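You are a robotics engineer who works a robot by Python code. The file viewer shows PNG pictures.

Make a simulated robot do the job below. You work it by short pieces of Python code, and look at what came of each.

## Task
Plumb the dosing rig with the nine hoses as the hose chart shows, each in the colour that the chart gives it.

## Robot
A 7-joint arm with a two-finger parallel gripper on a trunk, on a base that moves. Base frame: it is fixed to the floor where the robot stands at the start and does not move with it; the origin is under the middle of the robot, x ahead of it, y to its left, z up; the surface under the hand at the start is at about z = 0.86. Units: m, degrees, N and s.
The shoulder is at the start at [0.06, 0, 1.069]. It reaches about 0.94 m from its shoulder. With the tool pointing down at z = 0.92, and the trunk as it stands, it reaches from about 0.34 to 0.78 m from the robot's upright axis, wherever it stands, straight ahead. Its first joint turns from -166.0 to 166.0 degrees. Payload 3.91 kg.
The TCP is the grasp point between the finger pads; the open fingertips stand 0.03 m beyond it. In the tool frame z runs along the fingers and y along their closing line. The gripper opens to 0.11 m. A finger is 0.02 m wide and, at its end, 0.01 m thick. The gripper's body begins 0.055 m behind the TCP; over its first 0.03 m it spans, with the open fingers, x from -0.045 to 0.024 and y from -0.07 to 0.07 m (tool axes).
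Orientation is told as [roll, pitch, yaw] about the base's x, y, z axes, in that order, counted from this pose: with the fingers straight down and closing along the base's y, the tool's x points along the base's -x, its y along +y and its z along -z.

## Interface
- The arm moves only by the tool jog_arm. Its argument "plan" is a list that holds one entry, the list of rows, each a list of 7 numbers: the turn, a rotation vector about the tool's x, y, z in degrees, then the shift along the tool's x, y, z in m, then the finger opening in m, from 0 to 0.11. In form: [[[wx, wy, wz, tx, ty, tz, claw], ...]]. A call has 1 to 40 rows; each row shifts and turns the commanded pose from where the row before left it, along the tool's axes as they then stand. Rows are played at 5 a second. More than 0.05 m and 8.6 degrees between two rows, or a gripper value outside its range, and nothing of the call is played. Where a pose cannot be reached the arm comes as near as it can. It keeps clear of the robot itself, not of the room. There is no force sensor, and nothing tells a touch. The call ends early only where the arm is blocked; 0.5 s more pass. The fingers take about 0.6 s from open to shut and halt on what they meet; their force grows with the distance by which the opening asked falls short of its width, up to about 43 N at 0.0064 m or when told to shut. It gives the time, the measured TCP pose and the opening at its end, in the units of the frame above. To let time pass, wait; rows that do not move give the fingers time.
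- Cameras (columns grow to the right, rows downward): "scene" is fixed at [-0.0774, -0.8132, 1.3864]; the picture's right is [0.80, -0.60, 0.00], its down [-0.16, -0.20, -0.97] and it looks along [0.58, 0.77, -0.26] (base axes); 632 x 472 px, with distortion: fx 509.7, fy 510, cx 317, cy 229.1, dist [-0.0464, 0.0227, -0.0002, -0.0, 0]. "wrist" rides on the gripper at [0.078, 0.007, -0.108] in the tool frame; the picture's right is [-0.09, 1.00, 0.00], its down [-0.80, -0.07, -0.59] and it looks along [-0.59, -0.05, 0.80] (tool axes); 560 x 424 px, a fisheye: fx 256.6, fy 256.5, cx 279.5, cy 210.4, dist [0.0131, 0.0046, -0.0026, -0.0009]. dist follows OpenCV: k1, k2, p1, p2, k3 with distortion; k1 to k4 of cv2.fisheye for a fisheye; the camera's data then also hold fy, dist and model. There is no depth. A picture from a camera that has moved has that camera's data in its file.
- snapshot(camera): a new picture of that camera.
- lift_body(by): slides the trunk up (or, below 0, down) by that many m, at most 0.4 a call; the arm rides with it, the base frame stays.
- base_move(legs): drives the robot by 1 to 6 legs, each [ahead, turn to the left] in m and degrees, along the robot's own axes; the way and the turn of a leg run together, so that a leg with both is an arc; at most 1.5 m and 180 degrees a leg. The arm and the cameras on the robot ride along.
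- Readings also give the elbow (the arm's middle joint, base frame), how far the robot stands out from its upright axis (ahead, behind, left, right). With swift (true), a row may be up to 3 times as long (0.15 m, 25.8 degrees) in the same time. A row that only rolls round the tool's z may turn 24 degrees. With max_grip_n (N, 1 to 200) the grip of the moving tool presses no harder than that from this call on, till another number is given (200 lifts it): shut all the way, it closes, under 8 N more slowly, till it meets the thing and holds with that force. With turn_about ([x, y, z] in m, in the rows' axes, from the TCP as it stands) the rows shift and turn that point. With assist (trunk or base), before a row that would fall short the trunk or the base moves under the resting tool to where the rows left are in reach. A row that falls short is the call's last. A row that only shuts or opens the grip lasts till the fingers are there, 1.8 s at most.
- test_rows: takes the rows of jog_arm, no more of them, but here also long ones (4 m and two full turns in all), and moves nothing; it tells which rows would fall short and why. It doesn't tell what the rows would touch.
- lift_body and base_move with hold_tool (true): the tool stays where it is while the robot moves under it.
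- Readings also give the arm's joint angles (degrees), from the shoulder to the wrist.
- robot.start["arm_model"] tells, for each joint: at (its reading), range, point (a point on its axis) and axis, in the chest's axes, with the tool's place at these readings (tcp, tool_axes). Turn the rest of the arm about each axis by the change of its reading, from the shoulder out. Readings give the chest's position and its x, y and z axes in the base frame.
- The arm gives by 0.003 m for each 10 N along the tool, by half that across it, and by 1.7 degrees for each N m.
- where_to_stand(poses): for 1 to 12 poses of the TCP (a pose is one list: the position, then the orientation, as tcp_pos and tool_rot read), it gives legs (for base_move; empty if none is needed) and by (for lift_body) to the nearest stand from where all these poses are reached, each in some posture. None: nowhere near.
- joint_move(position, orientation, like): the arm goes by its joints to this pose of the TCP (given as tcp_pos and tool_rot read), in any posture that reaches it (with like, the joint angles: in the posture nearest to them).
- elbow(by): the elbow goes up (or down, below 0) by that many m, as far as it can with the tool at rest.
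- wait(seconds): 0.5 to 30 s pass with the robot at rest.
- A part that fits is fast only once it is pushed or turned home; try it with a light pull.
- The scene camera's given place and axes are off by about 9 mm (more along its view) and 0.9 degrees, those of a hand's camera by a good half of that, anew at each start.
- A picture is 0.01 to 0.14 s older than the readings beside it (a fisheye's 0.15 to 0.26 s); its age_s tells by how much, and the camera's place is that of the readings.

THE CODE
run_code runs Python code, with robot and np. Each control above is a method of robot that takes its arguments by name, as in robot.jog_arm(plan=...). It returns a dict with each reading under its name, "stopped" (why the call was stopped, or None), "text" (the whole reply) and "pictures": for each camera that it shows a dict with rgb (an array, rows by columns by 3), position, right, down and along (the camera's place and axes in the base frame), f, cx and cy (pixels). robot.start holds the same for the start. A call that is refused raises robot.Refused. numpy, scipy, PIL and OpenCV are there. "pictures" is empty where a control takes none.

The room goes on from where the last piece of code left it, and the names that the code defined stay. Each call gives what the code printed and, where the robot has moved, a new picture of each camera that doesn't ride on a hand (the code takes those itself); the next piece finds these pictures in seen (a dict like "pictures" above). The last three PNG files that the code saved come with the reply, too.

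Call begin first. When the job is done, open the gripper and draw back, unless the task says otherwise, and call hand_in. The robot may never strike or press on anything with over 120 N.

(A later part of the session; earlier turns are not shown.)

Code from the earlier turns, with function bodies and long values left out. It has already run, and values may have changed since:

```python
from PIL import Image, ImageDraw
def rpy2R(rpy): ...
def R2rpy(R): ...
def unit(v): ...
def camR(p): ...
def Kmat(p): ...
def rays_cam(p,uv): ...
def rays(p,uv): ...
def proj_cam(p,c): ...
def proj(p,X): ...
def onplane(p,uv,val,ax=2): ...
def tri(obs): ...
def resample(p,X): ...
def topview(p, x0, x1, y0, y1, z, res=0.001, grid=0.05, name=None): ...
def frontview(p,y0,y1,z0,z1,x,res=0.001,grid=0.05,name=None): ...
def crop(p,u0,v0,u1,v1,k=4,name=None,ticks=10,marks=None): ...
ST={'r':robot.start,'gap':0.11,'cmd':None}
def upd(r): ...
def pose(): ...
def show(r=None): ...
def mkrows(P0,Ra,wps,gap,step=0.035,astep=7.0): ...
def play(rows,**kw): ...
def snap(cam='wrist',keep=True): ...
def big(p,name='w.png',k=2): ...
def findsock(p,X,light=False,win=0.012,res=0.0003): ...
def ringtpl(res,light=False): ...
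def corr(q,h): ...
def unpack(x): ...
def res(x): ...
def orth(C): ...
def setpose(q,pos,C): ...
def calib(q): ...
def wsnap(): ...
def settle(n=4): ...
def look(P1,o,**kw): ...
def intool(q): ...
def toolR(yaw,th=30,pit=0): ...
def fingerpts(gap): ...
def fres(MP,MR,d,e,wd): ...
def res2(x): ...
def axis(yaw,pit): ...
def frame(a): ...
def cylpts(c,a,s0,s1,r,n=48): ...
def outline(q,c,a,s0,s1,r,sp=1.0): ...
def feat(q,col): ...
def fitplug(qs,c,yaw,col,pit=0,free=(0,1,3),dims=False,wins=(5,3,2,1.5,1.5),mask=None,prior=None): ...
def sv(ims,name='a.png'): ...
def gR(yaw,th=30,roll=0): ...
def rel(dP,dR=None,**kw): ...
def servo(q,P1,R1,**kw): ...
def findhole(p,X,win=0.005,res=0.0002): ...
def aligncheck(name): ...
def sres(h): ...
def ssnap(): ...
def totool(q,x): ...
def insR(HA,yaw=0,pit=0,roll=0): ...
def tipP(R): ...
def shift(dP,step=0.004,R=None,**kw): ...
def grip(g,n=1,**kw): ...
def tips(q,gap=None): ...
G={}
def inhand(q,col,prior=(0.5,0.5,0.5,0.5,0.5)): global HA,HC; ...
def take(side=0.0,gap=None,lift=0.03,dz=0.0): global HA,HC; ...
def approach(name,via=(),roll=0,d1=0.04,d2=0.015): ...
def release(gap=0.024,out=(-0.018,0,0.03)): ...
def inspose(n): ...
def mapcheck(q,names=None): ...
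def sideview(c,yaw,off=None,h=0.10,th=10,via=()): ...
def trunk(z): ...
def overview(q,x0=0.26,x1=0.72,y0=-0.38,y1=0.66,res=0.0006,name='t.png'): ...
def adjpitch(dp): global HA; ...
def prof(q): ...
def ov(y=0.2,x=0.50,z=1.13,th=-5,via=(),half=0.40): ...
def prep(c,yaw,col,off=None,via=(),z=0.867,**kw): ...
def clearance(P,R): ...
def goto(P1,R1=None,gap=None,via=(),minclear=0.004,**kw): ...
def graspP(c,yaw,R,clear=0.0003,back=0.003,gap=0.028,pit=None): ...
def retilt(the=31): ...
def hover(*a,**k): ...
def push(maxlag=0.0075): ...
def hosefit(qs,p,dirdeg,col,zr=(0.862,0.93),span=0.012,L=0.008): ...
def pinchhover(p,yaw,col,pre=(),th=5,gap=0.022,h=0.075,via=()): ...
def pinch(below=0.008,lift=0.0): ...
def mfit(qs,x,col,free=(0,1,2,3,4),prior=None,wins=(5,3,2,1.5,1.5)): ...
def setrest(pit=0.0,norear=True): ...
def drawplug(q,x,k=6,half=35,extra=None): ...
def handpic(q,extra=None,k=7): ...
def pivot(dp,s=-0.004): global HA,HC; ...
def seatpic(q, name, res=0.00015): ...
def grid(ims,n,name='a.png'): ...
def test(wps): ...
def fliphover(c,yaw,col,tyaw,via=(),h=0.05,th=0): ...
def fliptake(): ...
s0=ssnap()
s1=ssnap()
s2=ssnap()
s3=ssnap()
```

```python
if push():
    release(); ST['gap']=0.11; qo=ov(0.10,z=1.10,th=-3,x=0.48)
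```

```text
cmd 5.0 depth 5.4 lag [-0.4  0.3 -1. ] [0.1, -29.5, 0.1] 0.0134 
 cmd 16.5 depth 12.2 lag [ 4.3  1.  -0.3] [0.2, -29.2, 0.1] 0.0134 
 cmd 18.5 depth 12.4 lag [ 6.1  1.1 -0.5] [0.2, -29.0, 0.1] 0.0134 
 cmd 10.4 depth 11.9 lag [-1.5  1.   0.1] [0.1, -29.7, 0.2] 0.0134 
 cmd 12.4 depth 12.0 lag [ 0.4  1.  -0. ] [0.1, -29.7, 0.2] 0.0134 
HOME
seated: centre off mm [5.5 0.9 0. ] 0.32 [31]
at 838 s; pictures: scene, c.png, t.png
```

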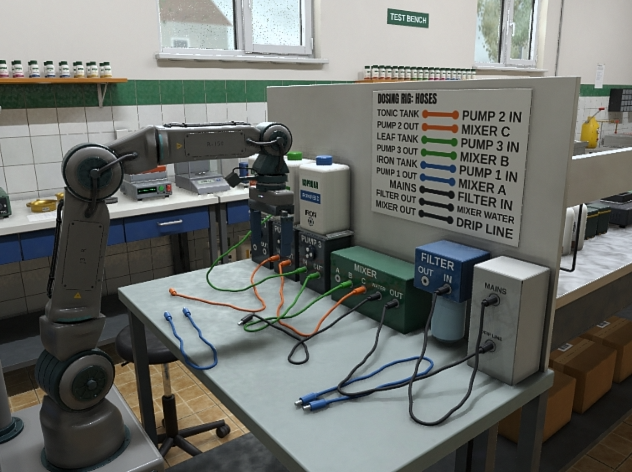

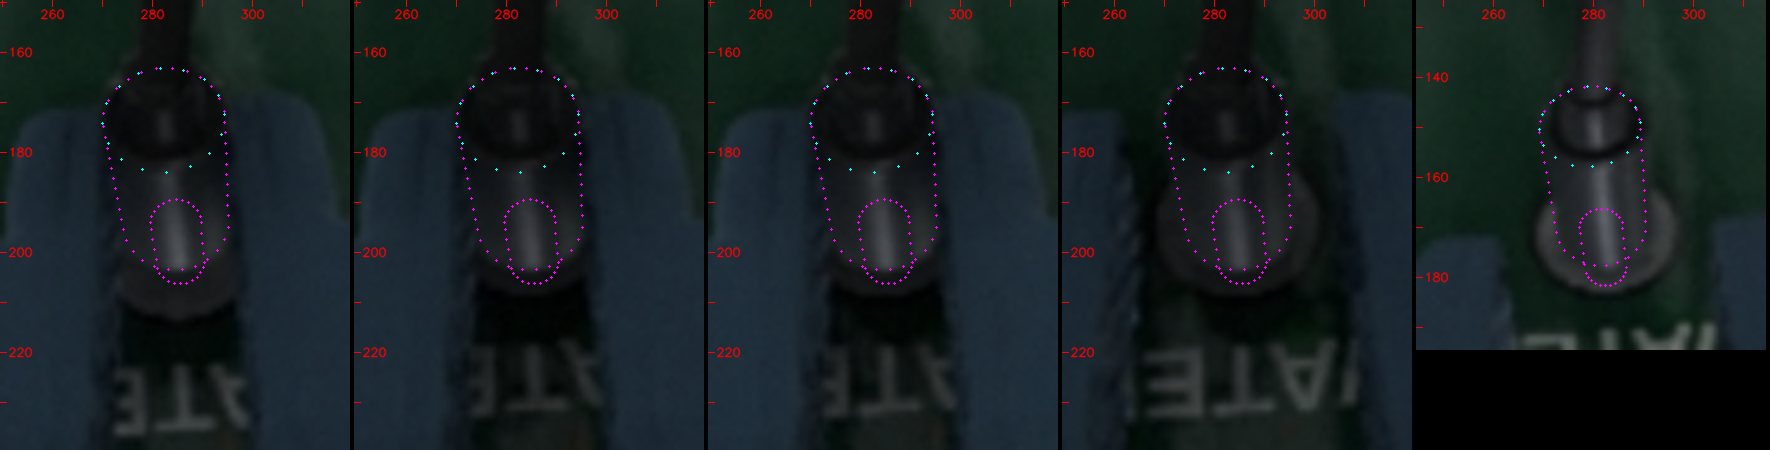

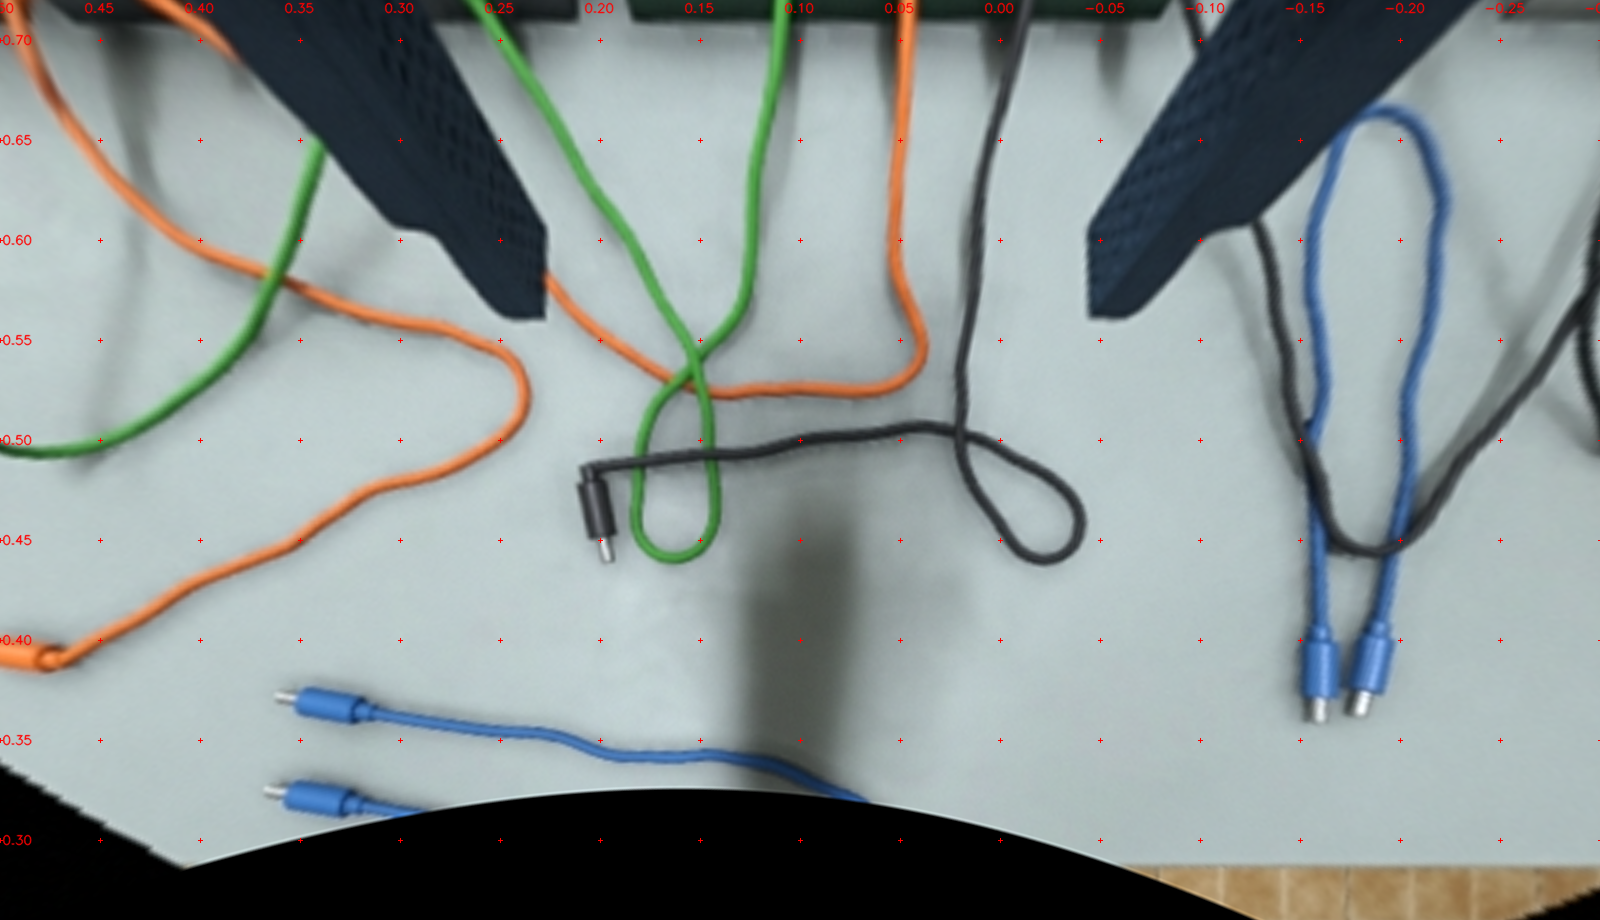

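```python
qh=pinchhover((0.498,0.112),96,'k',pre=[qo,ssnap()],gap=0.018)
```

```text
hose at [0.4955 0.1117 0.871 ] 0.4
t 842.0 tcp [0.4992, 0.1109, 0.9664] rot [-0.5, -5.1, 96.1] gap 0.0181 q [-4.6, 9.2, -13.3, 102.3, 7.7, 69.8, -107.4] elb [0.1653, 0.1487, 1.2604] base [0.0095, 0.1493, -0.1] trunk [-0.338, 0.272]
at 842 s; pictures: scene, a.png
```

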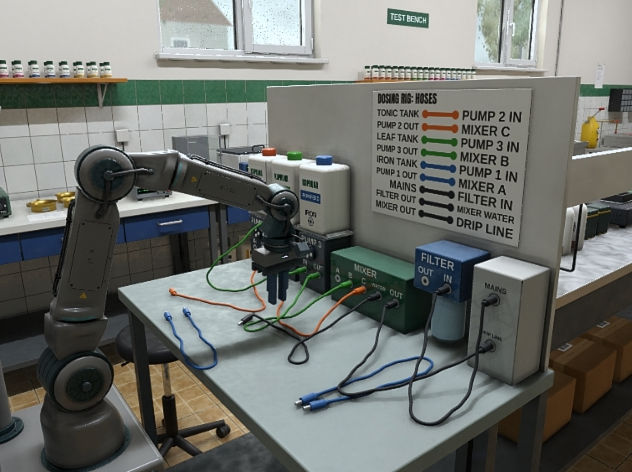

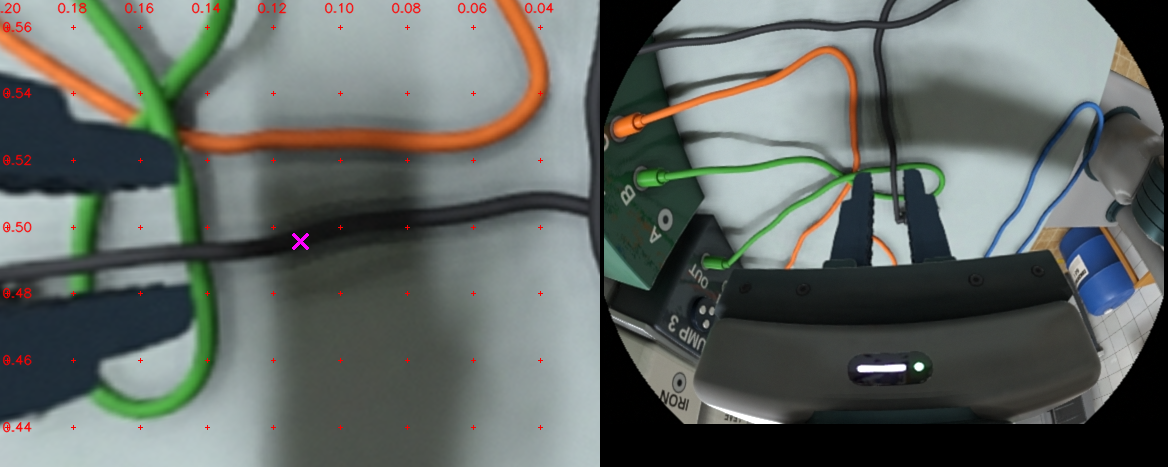

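```python
pinch(); assert 0.003<ST['r']['finger_gap']<0.008
goto((0.49,0.10,0.955),gR(96,10),step=0.012,fix=0)
goto((0.445,0.05,0.955),gR(100,10),step=0.012,fix=0); settle(); s1=ssnap(); q1=wsnap()
goto((0.415,0.02,0.897),gR(100,5),step=0.006,fix=0); settle(); q2=wsnap()
grip(0.02,max_grip_n=200); rel([0,0,0.07],step=0.02)
qa=sideview((0.42,0.12),50,off=45,h=0.11)
topview(qa,0.33,0.55,-0.08,0.24,0.867,res=0.0004,grid=0.02,name='t.png'); sv([q1['rgb'],q2['rgb']])
```

```text
off [0.8 0.3 0.1]
t 846.2 tcp [0.4957, 0.1087, 0.893] rot [0.0, -5.0, 96.0] gap 0.0051 q [-3.6, 13.0, -12.7, 110.0, 8.9, 59.0, -109.7] elb [0.1904, 0.146, 1.2557] base [0.0095, 0.1493, -0.1] trunk [-0.338, 0.272]
at 858 s; pictures: scene, t.png, a.png
```

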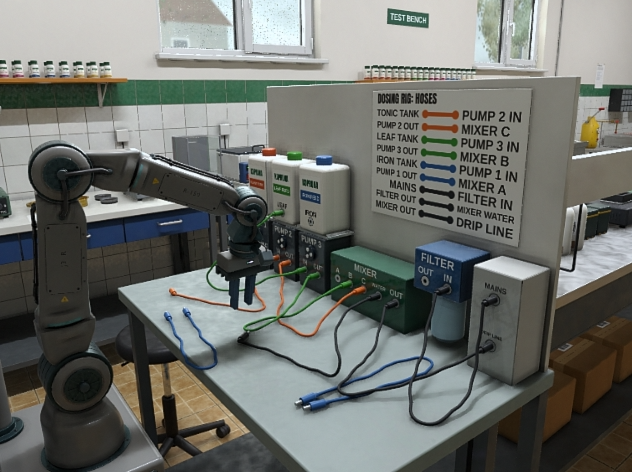

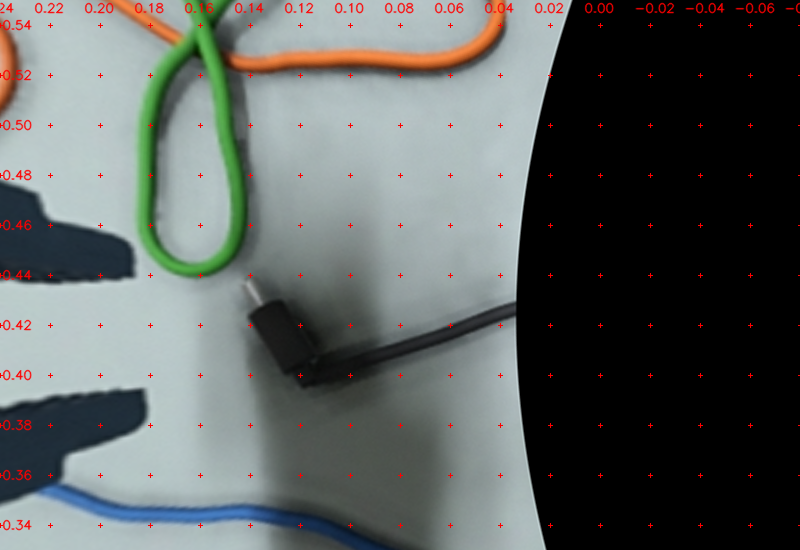

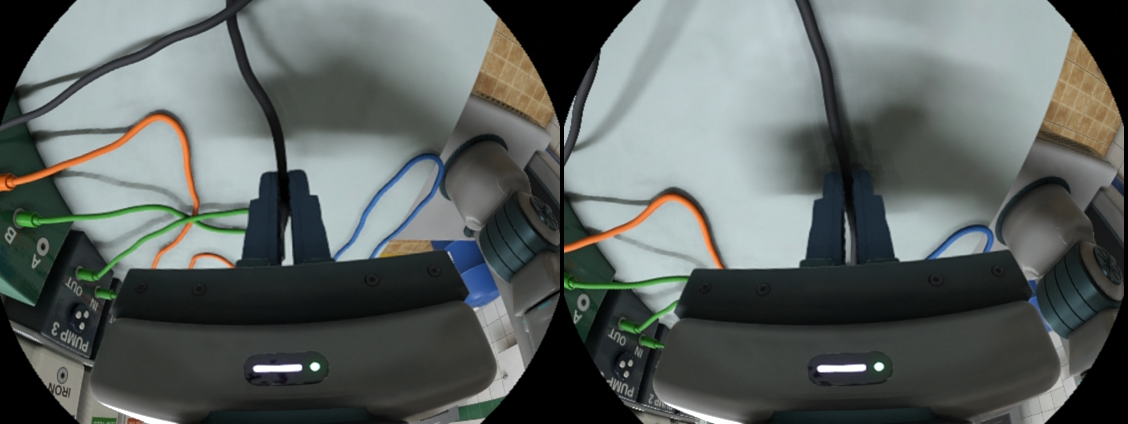

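```python
G['norear']=True
hover((0.415,0.128,0.867),32,'k',pre=[qa]); setrest(0)
```

```text
multi [ 0.4159  0.1277  0.8667 31.6778  9.5524] 0.37 [62, 75, 71]
last  [ 0.4162  0.1276  0.8667 32.2781  9.5524] 0.3 [70]
t 862.6 tcp [0.4038, 0.1194, 0.9094] rot [0.0, -30.1, 31.4] gap 0.0263 q [0.1, -11.7, -16.0, 139.3, 33.2, 35.6, -72.3] elb [0.0255, 0.1397, 1.2702] base [0.0095, 0.1493, -0.1] trunk [-0.338, 0.272]  
[ 0.4155  0.1268  0.867  32.5685  0.    ] 0.06 [59]
[ 0.4167  0.1287  0.867  31.9384  0.    ] 0.25 [68]
[ 0.418   0.1287  0.867  31.7395  0.    ] 0.3 [63]
at 863 s; pictures: scene, a.png, d.png
```

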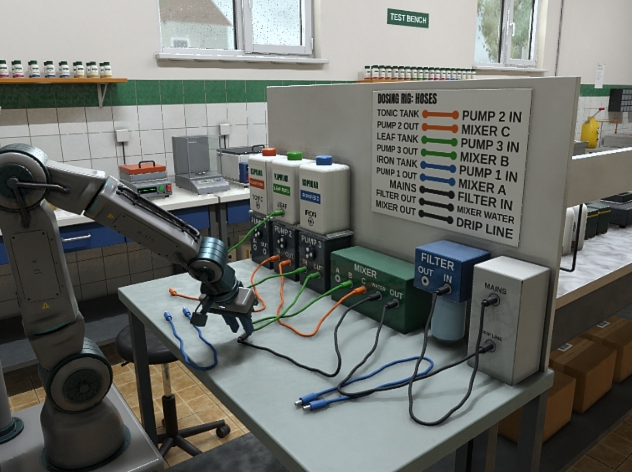

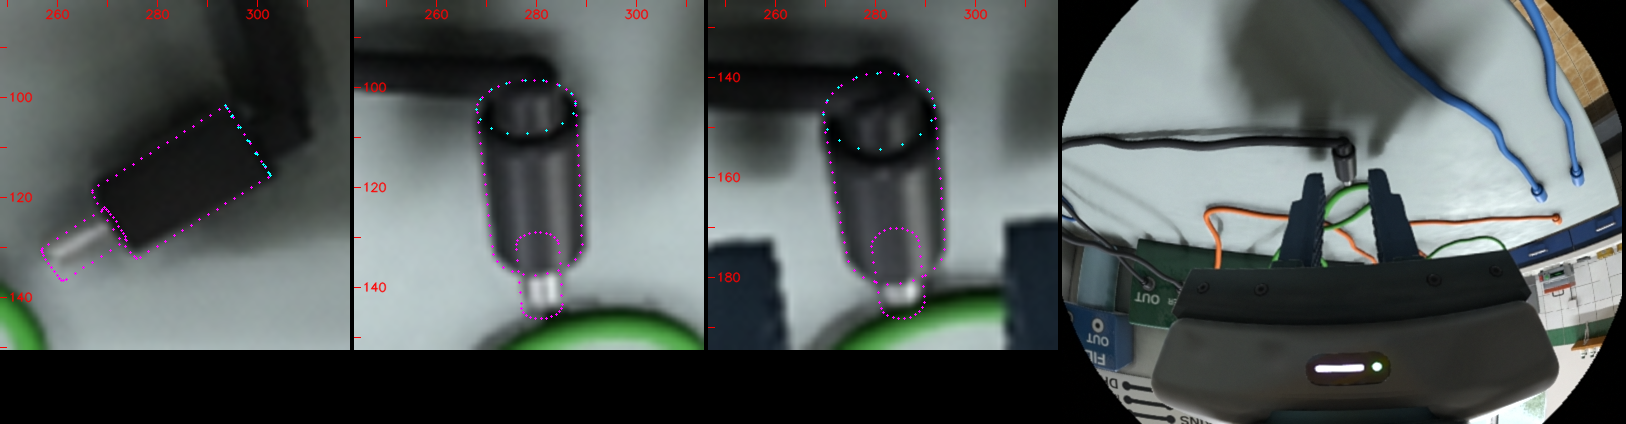

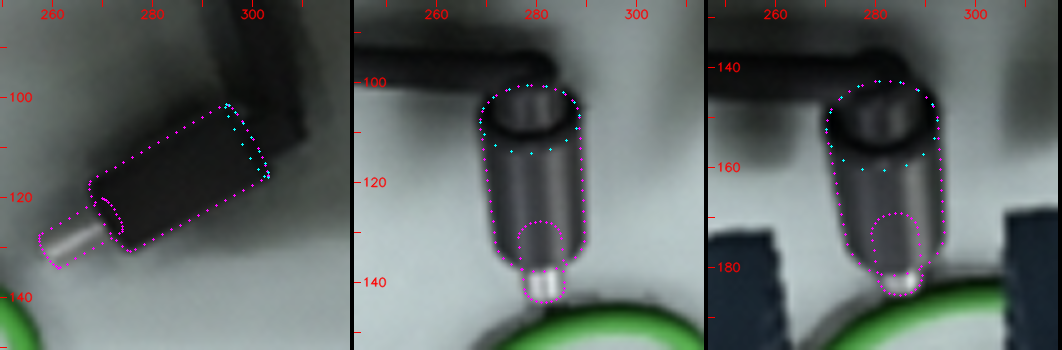

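```python
take()
goto((0.55,-0.08,1.08),gR(0,30),via=[((0.47,0.08,1.02),gR(20,30))],step=0.025,fix=0); trunk(0.95)
approach('FOUT',d2=0.022)
```

```text
down: off by [-0.9  0.7  0.6]
x3 [ 0.4171  0.1287  0.867  31.6326  0.    ] 0.38 [51]
in tool [ 0.0009 -0.0005  0.0282] [-0.8653  0.0055  0.5012]
t 866.3 tcp [0.4072, 0.1217, 0.9192] rot [0.0, -29.9, 31.7] gap 0.0132 q [0.2, -12.2, -15.0, 137.7, 31.2, 37.1, -69.6] elb [0.0196, 0.1403, 1.27] base [0.0095, 0.1493, -0.1] trunk [-0.338, 0.272]  
in hand change mm [-0.2  0.   0.3] pitch 0.6 0.26 [12]
FOUT hole-map [ 0.   0.  -0.2] score 0.97 hole-tip [39.5 -0.5 -0.1] axis yaw -0.1 pitch -0.2
FOUT hole-map [0.  0.6 0. ] score 0.95 hole-tip [21.6  0.6  0.4] axis yaw -0.0 pitch -0.2
t 874.4 tcp [0.6531, -0.1348, 1.0317] rot [0.1, -29.9, -0.1] gap 0.0135 q [18.6, 29.2, -17.8, 77.1, 31.0, 52.4, -46.7] elb [0.2698, 0.0686, 1.2658] base [0.0095, 0.1493, -0.1] trunk [-0.396, 0.214]  
in hand change mm [0.  0.  0.1] pitch 0.2 0.07 [8]
at 874 s; pictures: scene, a.png, b.png
```

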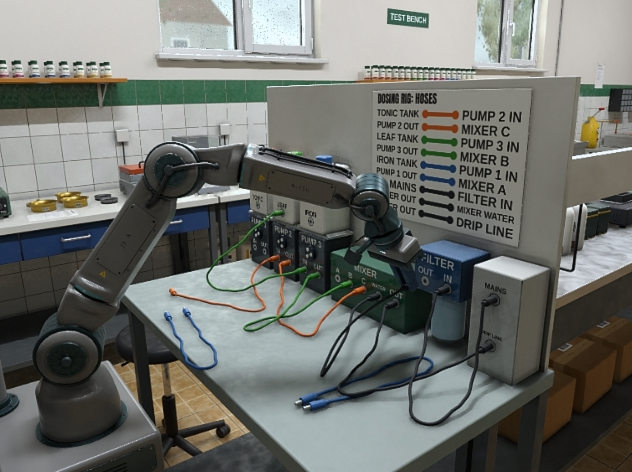

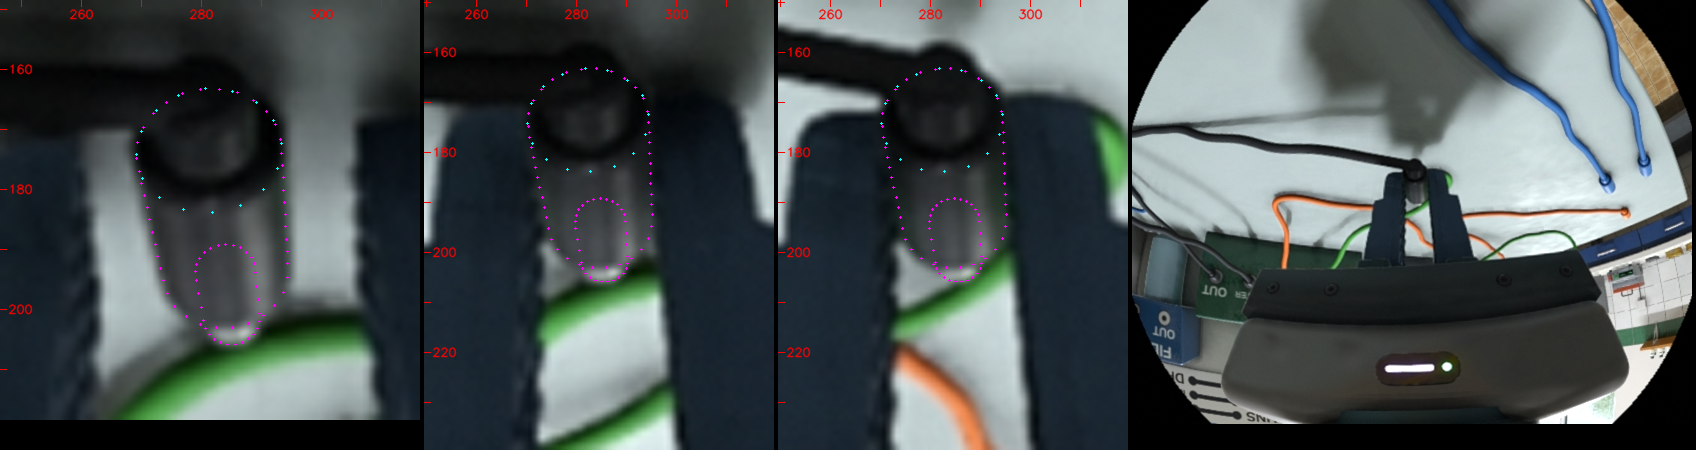

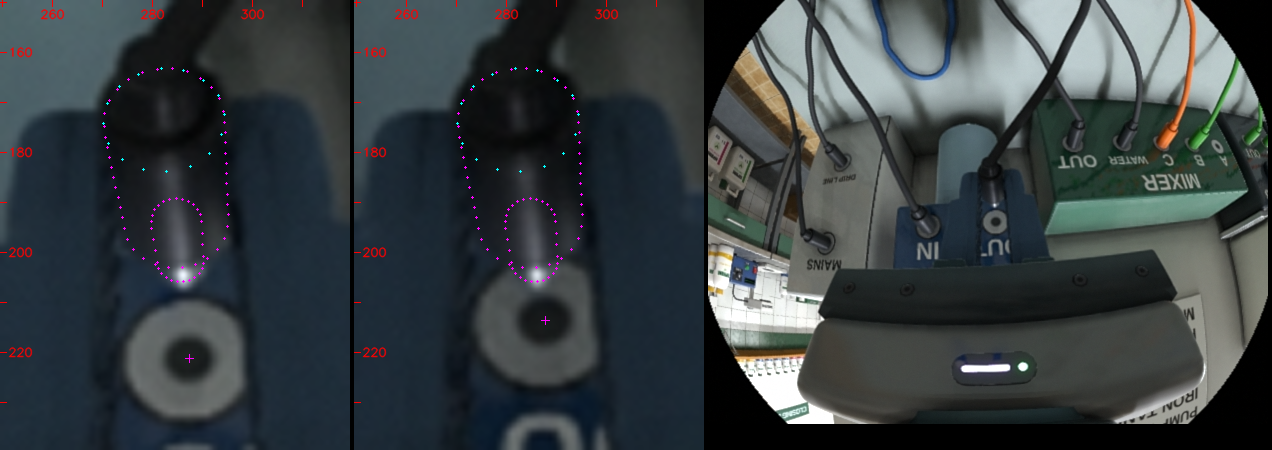

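```python
ok=push()
print(ok)
if ok:
    release()
show()
```

```text
cmd 5.0 depth 4.3 lag [0.7 0.6 2.5] [0.1, -29.8, -0.1] 0.0135 
 cmd 16.5 depth 11.5 lag [5.  1.5 1.2] [0.3, -29.4, -0.1] 0.0135 
 cmd 18.5 depth 13.9 lag [4.6 1.  2.2] [0.3, -29.3, -0.2] 0.0135 
 cmd 20.5 depth 16.0 lag [4.5 0.9 1.8] [0.2, -29.2, -0.2] 0.0135 
 cmd 22.5 depth 16.2 lag [6.3 0.9 1.7] [0.2, -28.9, -0.3] 0.0135 
 cmd 14.2 depth 15.6 lag [-1.4  0.8  2.3] [0.0, -30.0, -0.1] 0.0135 
 cmd 16.2 depth 15.7 lag [0.5 0.8 2.2] [0.0, -29.9, -0.1] 0.0135 
HOME
True
seated: centre off mm [3.  0.8 0. ] 0.46 [27]
t 887.3 tcp [0.672, -0.1345, 1.0634] rot [-0.3, -30.2, 0.0] gap 0.0243 q [18.4, 31.2, -18.0, 69.0, 29.3, 57.4, -42.7] elb [0.2785, 0.066, 1.2582] base [0.0095, 0.1493, -0.1] trunk [-0.396, 0.214]
at 887 s; pictures: scene, c.png
```

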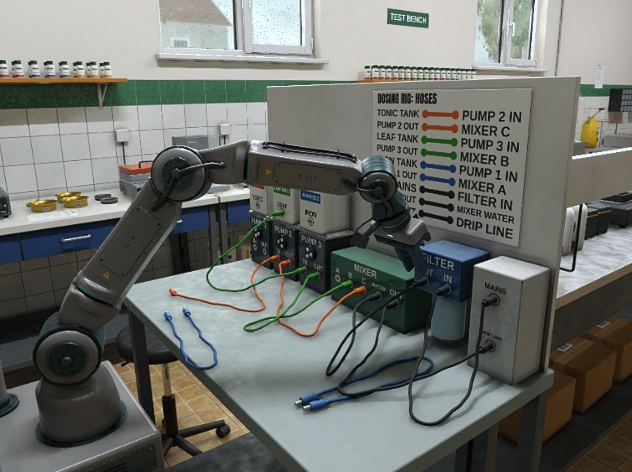

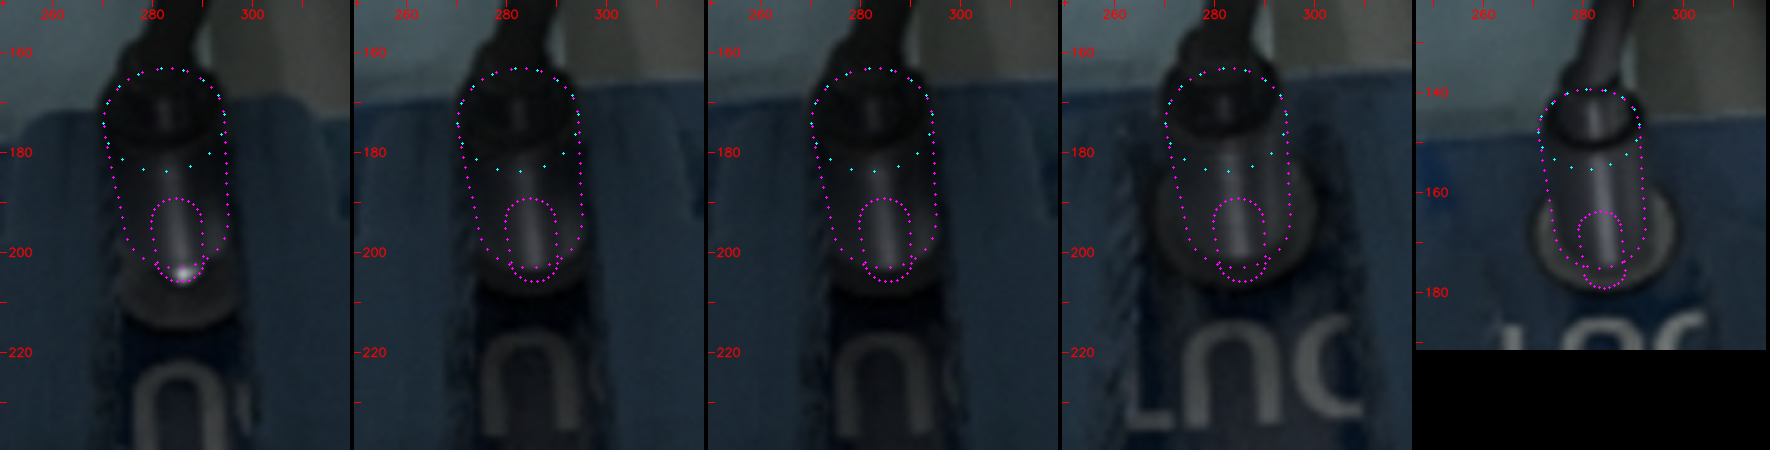

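```python
goto((0.63,-0.13,1.10),gR(0,28))
goto((0.56,-0.12,1.12),gR(0,20))
import inspect,glob
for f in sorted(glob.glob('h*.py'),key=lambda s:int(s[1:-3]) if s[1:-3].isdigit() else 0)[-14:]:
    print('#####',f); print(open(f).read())
```

```text
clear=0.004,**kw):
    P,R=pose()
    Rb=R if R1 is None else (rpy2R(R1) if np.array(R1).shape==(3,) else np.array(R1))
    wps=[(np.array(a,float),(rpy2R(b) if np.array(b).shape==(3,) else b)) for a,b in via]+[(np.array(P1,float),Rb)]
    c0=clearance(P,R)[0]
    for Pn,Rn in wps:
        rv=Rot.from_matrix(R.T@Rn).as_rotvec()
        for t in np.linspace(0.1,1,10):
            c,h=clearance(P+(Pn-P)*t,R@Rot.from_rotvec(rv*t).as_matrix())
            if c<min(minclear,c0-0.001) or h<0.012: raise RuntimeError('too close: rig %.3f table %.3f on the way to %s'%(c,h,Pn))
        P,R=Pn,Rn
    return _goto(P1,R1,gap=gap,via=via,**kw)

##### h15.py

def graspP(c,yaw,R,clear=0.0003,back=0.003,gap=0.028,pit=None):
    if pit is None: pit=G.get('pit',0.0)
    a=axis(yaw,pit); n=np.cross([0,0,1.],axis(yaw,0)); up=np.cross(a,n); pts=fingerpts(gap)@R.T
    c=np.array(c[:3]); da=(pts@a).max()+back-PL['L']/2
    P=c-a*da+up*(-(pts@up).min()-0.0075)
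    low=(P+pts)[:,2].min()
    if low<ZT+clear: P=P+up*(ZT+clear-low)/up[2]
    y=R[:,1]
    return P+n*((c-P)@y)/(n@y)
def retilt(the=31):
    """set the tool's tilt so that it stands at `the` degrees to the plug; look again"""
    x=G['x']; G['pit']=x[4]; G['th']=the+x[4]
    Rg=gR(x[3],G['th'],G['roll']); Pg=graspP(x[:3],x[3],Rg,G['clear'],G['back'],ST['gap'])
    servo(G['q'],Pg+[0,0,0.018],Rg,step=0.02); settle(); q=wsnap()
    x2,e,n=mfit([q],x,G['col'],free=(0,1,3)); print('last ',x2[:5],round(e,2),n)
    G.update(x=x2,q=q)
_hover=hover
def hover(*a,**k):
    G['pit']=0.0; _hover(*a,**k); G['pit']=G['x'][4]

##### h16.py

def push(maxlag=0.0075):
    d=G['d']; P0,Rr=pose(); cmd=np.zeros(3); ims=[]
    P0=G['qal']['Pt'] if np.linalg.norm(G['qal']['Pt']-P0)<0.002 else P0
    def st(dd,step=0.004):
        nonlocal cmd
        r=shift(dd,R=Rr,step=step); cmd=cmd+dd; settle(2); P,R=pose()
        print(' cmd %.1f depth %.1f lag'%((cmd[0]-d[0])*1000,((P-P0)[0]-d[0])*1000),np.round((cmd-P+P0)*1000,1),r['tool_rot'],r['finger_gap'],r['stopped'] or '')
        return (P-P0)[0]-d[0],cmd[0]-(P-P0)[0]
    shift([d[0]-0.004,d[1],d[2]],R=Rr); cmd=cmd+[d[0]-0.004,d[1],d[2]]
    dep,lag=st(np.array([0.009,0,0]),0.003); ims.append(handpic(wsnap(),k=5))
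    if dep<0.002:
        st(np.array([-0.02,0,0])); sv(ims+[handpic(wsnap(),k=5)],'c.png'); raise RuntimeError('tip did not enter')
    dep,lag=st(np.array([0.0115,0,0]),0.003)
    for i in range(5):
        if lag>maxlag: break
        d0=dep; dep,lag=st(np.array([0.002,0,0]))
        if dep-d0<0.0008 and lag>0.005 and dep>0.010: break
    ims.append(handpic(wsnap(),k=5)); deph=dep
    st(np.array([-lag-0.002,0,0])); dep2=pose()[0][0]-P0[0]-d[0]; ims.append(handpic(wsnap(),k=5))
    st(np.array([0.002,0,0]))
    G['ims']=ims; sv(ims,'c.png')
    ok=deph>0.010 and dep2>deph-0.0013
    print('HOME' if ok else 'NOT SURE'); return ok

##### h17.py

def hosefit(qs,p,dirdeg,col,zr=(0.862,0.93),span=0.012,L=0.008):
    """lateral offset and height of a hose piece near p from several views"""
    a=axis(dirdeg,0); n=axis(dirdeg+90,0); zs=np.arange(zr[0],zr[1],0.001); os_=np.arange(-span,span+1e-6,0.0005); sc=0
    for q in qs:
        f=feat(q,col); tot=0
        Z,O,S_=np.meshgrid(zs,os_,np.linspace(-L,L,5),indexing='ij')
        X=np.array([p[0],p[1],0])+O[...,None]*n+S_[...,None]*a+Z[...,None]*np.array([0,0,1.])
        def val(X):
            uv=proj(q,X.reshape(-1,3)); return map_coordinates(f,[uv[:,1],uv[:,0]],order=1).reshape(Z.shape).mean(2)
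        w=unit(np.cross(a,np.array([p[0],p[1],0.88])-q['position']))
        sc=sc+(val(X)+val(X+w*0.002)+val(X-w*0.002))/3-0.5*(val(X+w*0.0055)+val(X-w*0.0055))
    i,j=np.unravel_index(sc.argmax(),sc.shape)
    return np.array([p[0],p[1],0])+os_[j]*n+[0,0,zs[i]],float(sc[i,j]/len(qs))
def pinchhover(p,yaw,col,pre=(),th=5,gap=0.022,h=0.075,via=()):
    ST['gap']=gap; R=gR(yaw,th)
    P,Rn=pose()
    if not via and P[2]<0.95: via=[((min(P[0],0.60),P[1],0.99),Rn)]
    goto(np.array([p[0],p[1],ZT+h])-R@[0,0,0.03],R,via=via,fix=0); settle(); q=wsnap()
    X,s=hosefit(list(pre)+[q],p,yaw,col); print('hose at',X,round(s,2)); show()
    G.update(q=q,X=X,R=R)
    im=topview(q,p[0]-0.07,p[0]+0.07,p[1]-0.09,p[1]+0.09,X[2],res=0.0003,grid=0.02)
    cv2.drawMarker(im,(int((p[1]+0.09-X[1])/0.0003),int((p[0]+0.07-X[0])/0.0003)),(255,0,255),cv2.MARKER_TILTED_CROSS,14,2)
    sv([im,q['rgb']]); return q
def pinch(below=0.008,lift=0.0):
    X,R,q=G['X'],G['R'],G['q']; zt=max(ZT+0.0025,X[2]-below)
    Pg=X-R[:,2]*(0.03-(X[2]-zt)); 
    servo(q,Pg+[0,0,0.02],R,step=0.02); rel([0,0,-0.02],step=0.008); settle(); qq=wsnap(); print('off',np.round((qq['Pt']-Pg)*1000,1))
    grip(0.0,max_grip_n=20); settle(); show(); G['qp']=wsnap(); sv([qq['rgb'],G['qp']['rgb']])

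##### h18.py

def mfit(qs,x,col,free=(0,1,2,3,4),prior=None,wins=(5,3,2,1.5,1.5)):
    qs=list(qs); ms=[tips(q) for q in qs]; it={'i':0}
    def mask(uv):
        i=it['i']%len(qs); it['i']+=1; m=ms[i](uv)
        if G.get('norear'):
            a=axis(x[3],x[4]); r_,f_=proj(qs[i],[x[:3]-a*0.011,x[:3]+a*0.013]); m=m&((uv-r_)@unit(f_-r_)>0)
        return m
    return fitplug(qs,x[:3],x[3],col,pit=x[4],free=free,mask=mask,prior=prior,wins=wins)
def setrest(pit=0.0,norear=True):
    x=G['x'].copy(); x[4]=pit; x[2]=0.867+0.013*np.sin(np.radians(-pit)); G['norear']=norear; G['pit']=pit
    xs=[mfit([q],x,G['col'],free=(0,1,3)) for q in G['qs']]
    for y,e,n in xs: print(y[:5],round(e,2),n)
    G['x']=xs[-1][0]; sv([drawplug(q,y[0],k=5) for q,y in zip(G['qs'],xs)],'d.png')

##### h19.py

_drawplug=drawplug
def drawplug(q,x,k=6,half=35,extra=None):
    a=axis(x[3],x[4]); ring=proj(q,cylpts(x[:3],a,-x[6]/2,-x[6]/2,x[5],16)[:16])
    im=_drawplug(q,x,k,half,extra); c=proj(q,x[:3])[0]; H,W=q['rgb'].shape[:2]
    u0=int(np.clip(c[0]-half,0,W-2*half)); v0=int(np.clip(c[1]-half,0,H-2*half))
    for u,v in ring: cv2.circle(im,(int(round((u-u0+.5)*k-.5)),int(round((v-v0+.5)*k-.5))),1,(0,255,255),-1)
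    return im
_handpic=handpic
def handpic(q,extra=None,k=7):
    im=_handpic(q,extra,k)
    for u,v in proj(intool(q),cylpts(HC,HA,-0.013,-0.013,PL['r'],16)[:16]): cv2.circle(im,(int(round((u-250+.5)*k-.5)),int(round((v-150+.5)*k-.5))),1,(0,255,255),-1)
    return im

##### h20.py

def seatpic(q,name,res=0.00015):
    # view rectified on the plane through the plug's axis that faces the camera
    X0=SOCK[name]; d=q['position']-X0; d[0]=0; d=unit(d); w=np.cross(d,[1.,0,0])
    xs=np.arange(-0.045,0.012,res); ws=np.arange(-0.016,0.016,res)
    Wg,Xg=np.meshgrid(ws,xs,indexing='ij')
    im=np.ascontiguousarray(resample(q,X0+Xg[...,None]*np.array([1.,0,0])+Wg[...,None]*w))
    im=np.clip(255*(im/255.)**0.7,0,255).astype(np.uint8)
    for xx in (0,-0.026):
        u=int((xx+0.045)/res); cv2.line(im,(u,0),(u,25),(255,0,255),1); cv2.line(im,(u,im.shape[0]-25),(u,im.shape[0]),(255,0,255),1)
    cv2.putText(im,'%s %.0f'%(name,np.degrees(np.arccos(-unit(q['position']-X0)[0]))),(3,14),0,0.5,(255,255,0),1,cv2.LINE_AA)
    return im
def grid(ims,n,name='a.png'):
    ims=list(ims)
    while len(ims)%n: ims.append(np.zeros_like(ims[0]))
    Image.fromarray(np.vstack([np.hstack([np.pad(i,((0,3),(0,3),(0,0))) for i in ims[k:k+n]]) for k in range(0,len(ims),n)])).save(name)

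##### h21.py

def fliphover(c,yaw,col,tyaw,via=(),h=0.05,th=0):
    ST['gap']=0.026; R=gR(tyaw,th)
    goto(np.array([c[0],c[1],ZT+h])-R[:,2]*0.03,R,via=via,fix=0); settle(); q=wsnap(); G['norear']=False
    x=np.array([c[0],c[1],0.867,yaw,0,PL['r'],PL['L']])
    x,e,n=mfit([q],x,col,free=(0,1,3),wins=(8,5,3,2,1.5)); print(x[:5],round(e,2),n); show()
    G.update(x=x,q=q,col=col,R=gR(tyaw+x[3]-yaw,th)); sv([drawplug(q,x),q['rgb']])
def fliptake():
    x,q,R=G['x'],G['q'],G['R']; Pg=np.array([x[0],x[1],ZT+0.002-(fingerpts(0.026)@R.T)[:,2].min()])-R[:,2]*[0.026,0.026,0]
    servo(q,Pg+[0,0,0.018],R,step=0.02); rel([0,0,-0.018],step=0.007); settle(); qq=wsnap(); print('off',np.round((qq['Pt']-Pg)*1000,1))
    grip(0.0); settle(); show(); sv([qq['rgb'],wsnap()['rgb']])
at 890 s; pictures: scene
```

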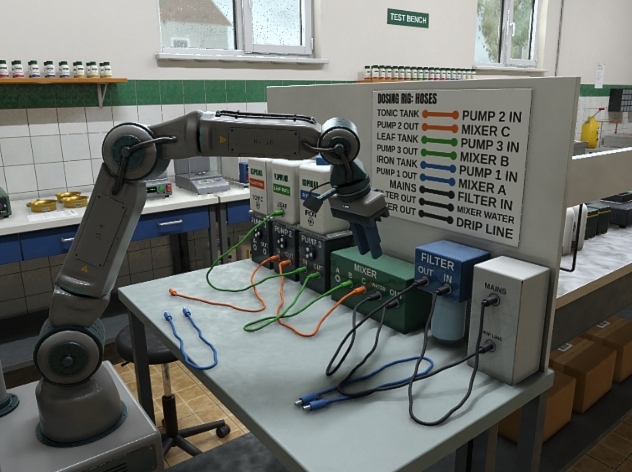

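```python
ST['gap']=0.11
qo=ov(-0.12)
show()
```

```text
t 892.2 tcp [0.5, -0.1206, 1.1302] rot [0.5, 5.1, -0.1] gap 0.1099 q [15.8, 23.2, -23.5, 66.8, 6.3, 96.1, -37.4] elb [0.236, 0.0835, 1.2863] base [0.0095, 0.1493, -0.1] trunk [-0.396, 0.214]
at 892 s; pictures: scene, t.png
```

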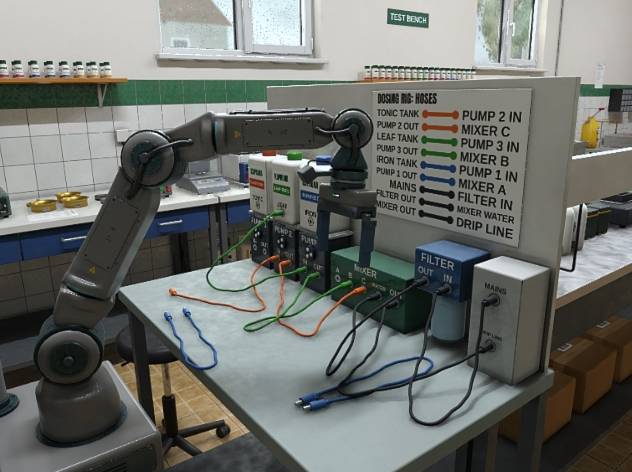

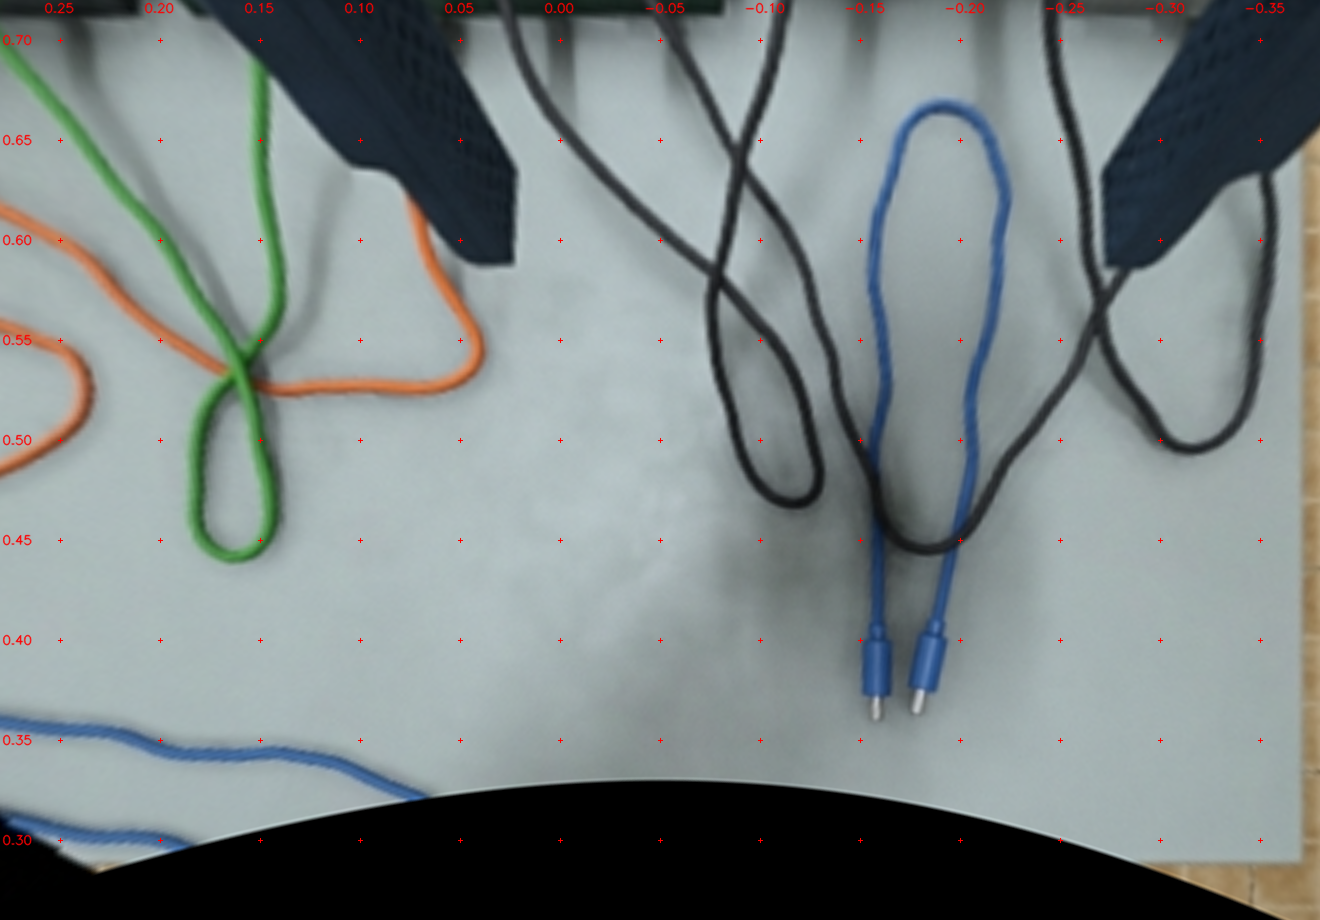

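```python
goto((0.46,0.2,1.15),gR(0,0))
qo=ov(0.36,x=0.44,z=1.13)
show()
Image.fromarray(big(qo)).save('a.png') if False else sv([qo['rgb']])
s=ssnap(); crop(s,130,180,400,390,4,'b.png')
```

```text
t 897.7 tcp [0.4407, 0.36, 1.1299] rot [0.1, 4.8, -0.2] gap 0.1099 q [-25.0, 8.5, 4.1, 85.6, 1.8, 90.1, 29.1] elb [0.1511, 0.1898, 1.3213] base [0.0095, 0.1493, -0.1] trunk [-0.396, 0.214]
at 898 s; pictures: scene, t.png, a.png, b.png
```

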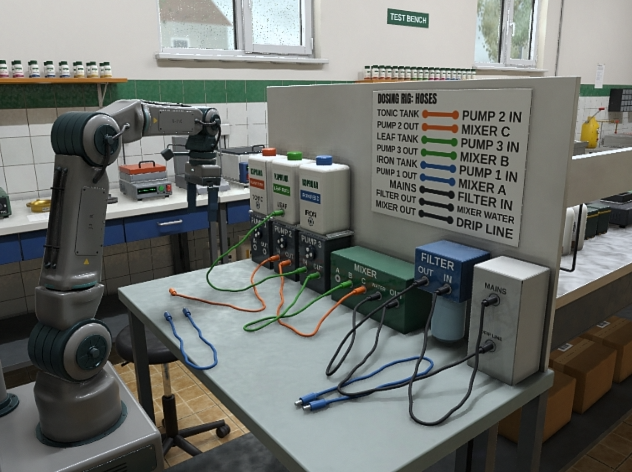

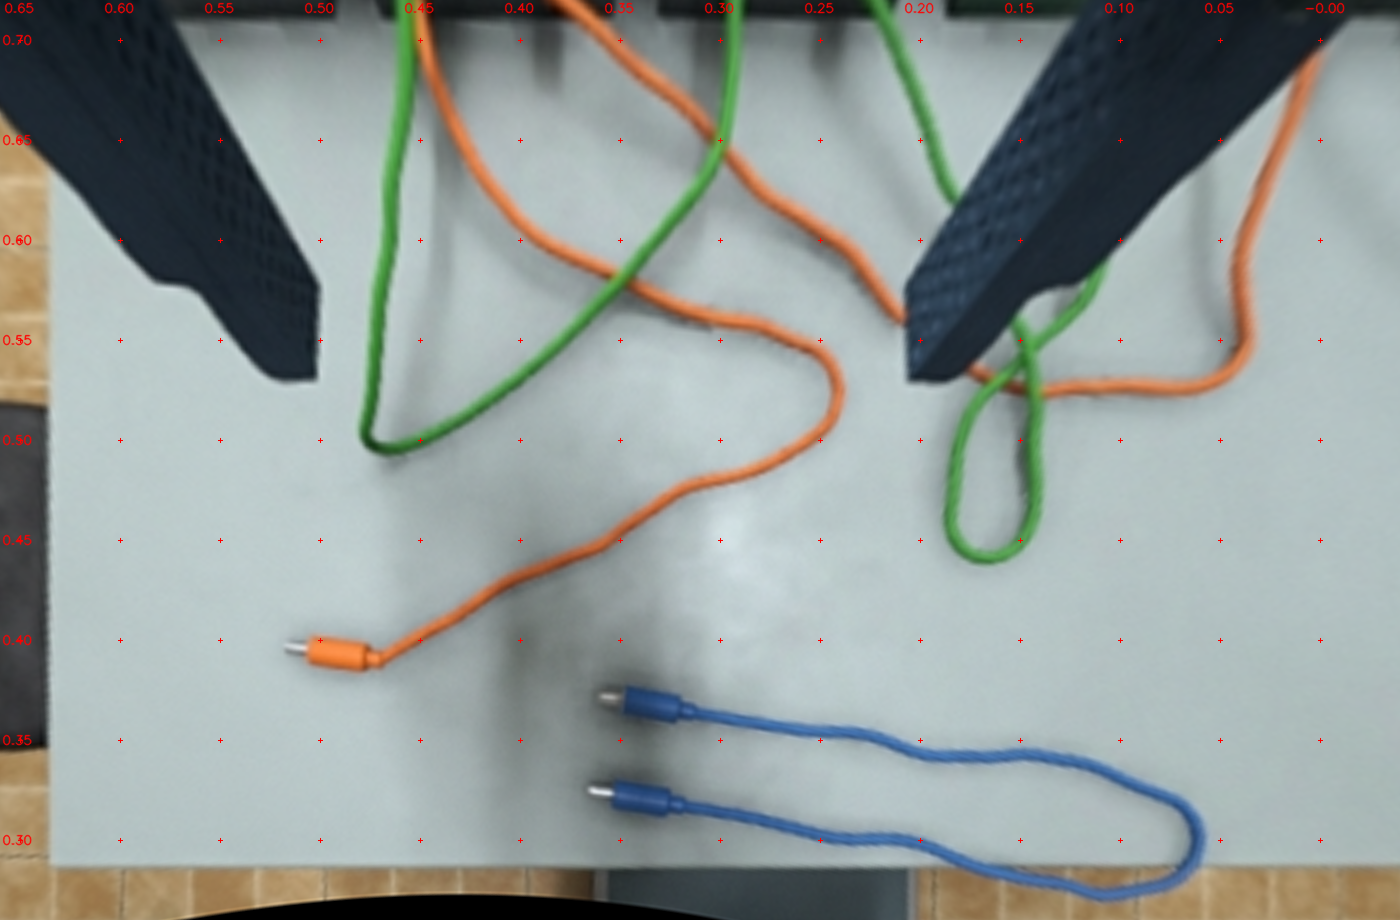

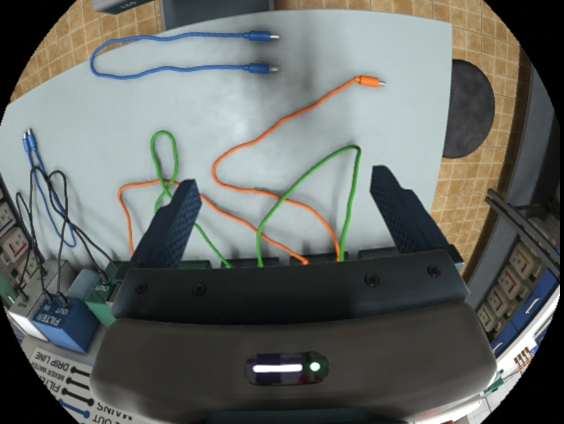

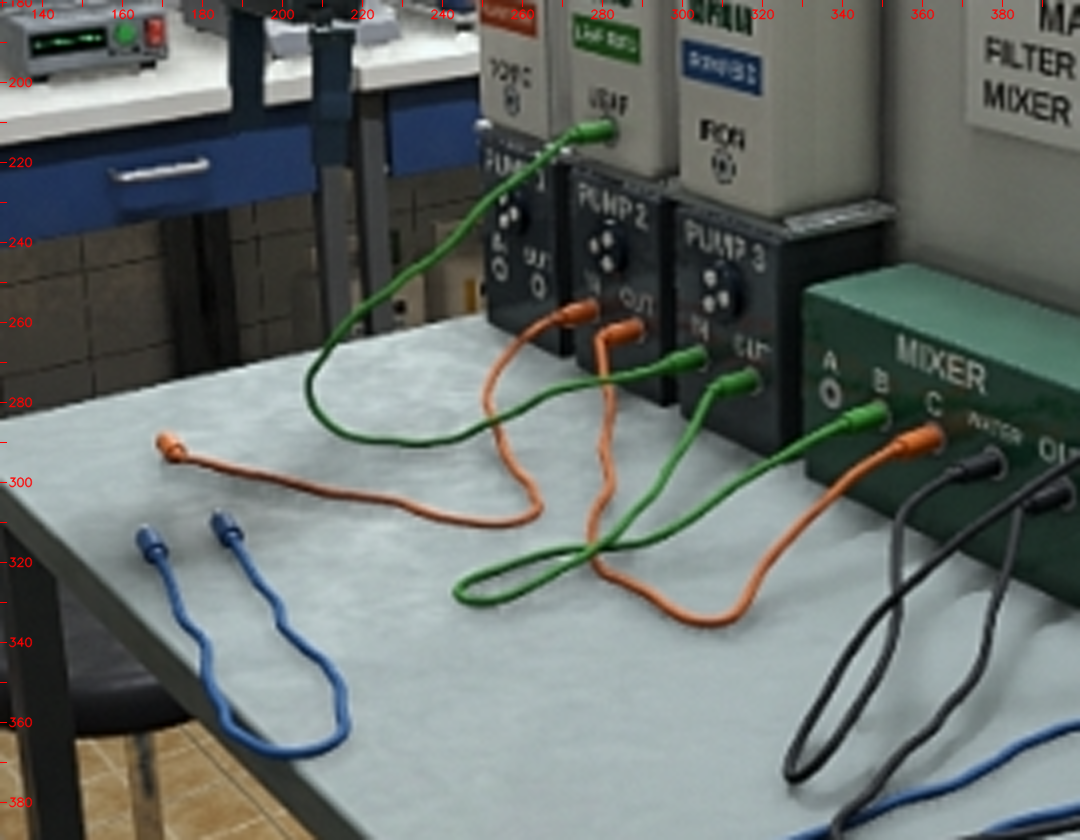

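```python
ST['gap']=0.026; G['norear']=False
print(test([((0.37,0.34,0.96),gR(30,10)),((0.368,0.33,0.89),gR(80,30)),((0.42,0.42,1.02),gR(40,30)),((0.56,0.54,1.0),gR(0,30)),((0.69,0.523,0.94),gR(0,30))]))
prep((0.368,0.337),80,'b',off=-50,via=[((0.40,0.35,1.05),gR(20,8))])
setrest(0)
```

```text
every row is in reach
multi [ 0.3682  0.3371  0.8656 79.7091  3.3284] 0.28 [97, 83, 66]
last  [ 0.3697  0.3405  0.8656 79.1324  3.3284] 0.1 [79]
t 904.3 tcp [0.3671, 0.3227, 0.9094] rot [-0.4, -30.0, 79.9] gap 0.0255 q [-28.0, -0.2, -13.1, 140.3, 49.1, 36.6, -104.5] elb [0.1032, 0.1583, 1.3301] base [0.0095, 0.1493, -0.1] trunk [-0.396, 0.214]  
[ 0.3674  0.3365  0.867  79.9362  0.    ] 0.14 [72]
[ 0.3679  0.3364  0.867  79.3161  0.    ] 0.15 [59]
[ 0.3694  0.3391  0.867  79.3438  0.    ] 0.11 [61]
at 904 s; pictures: scene, t.png, a.png, d.png
```

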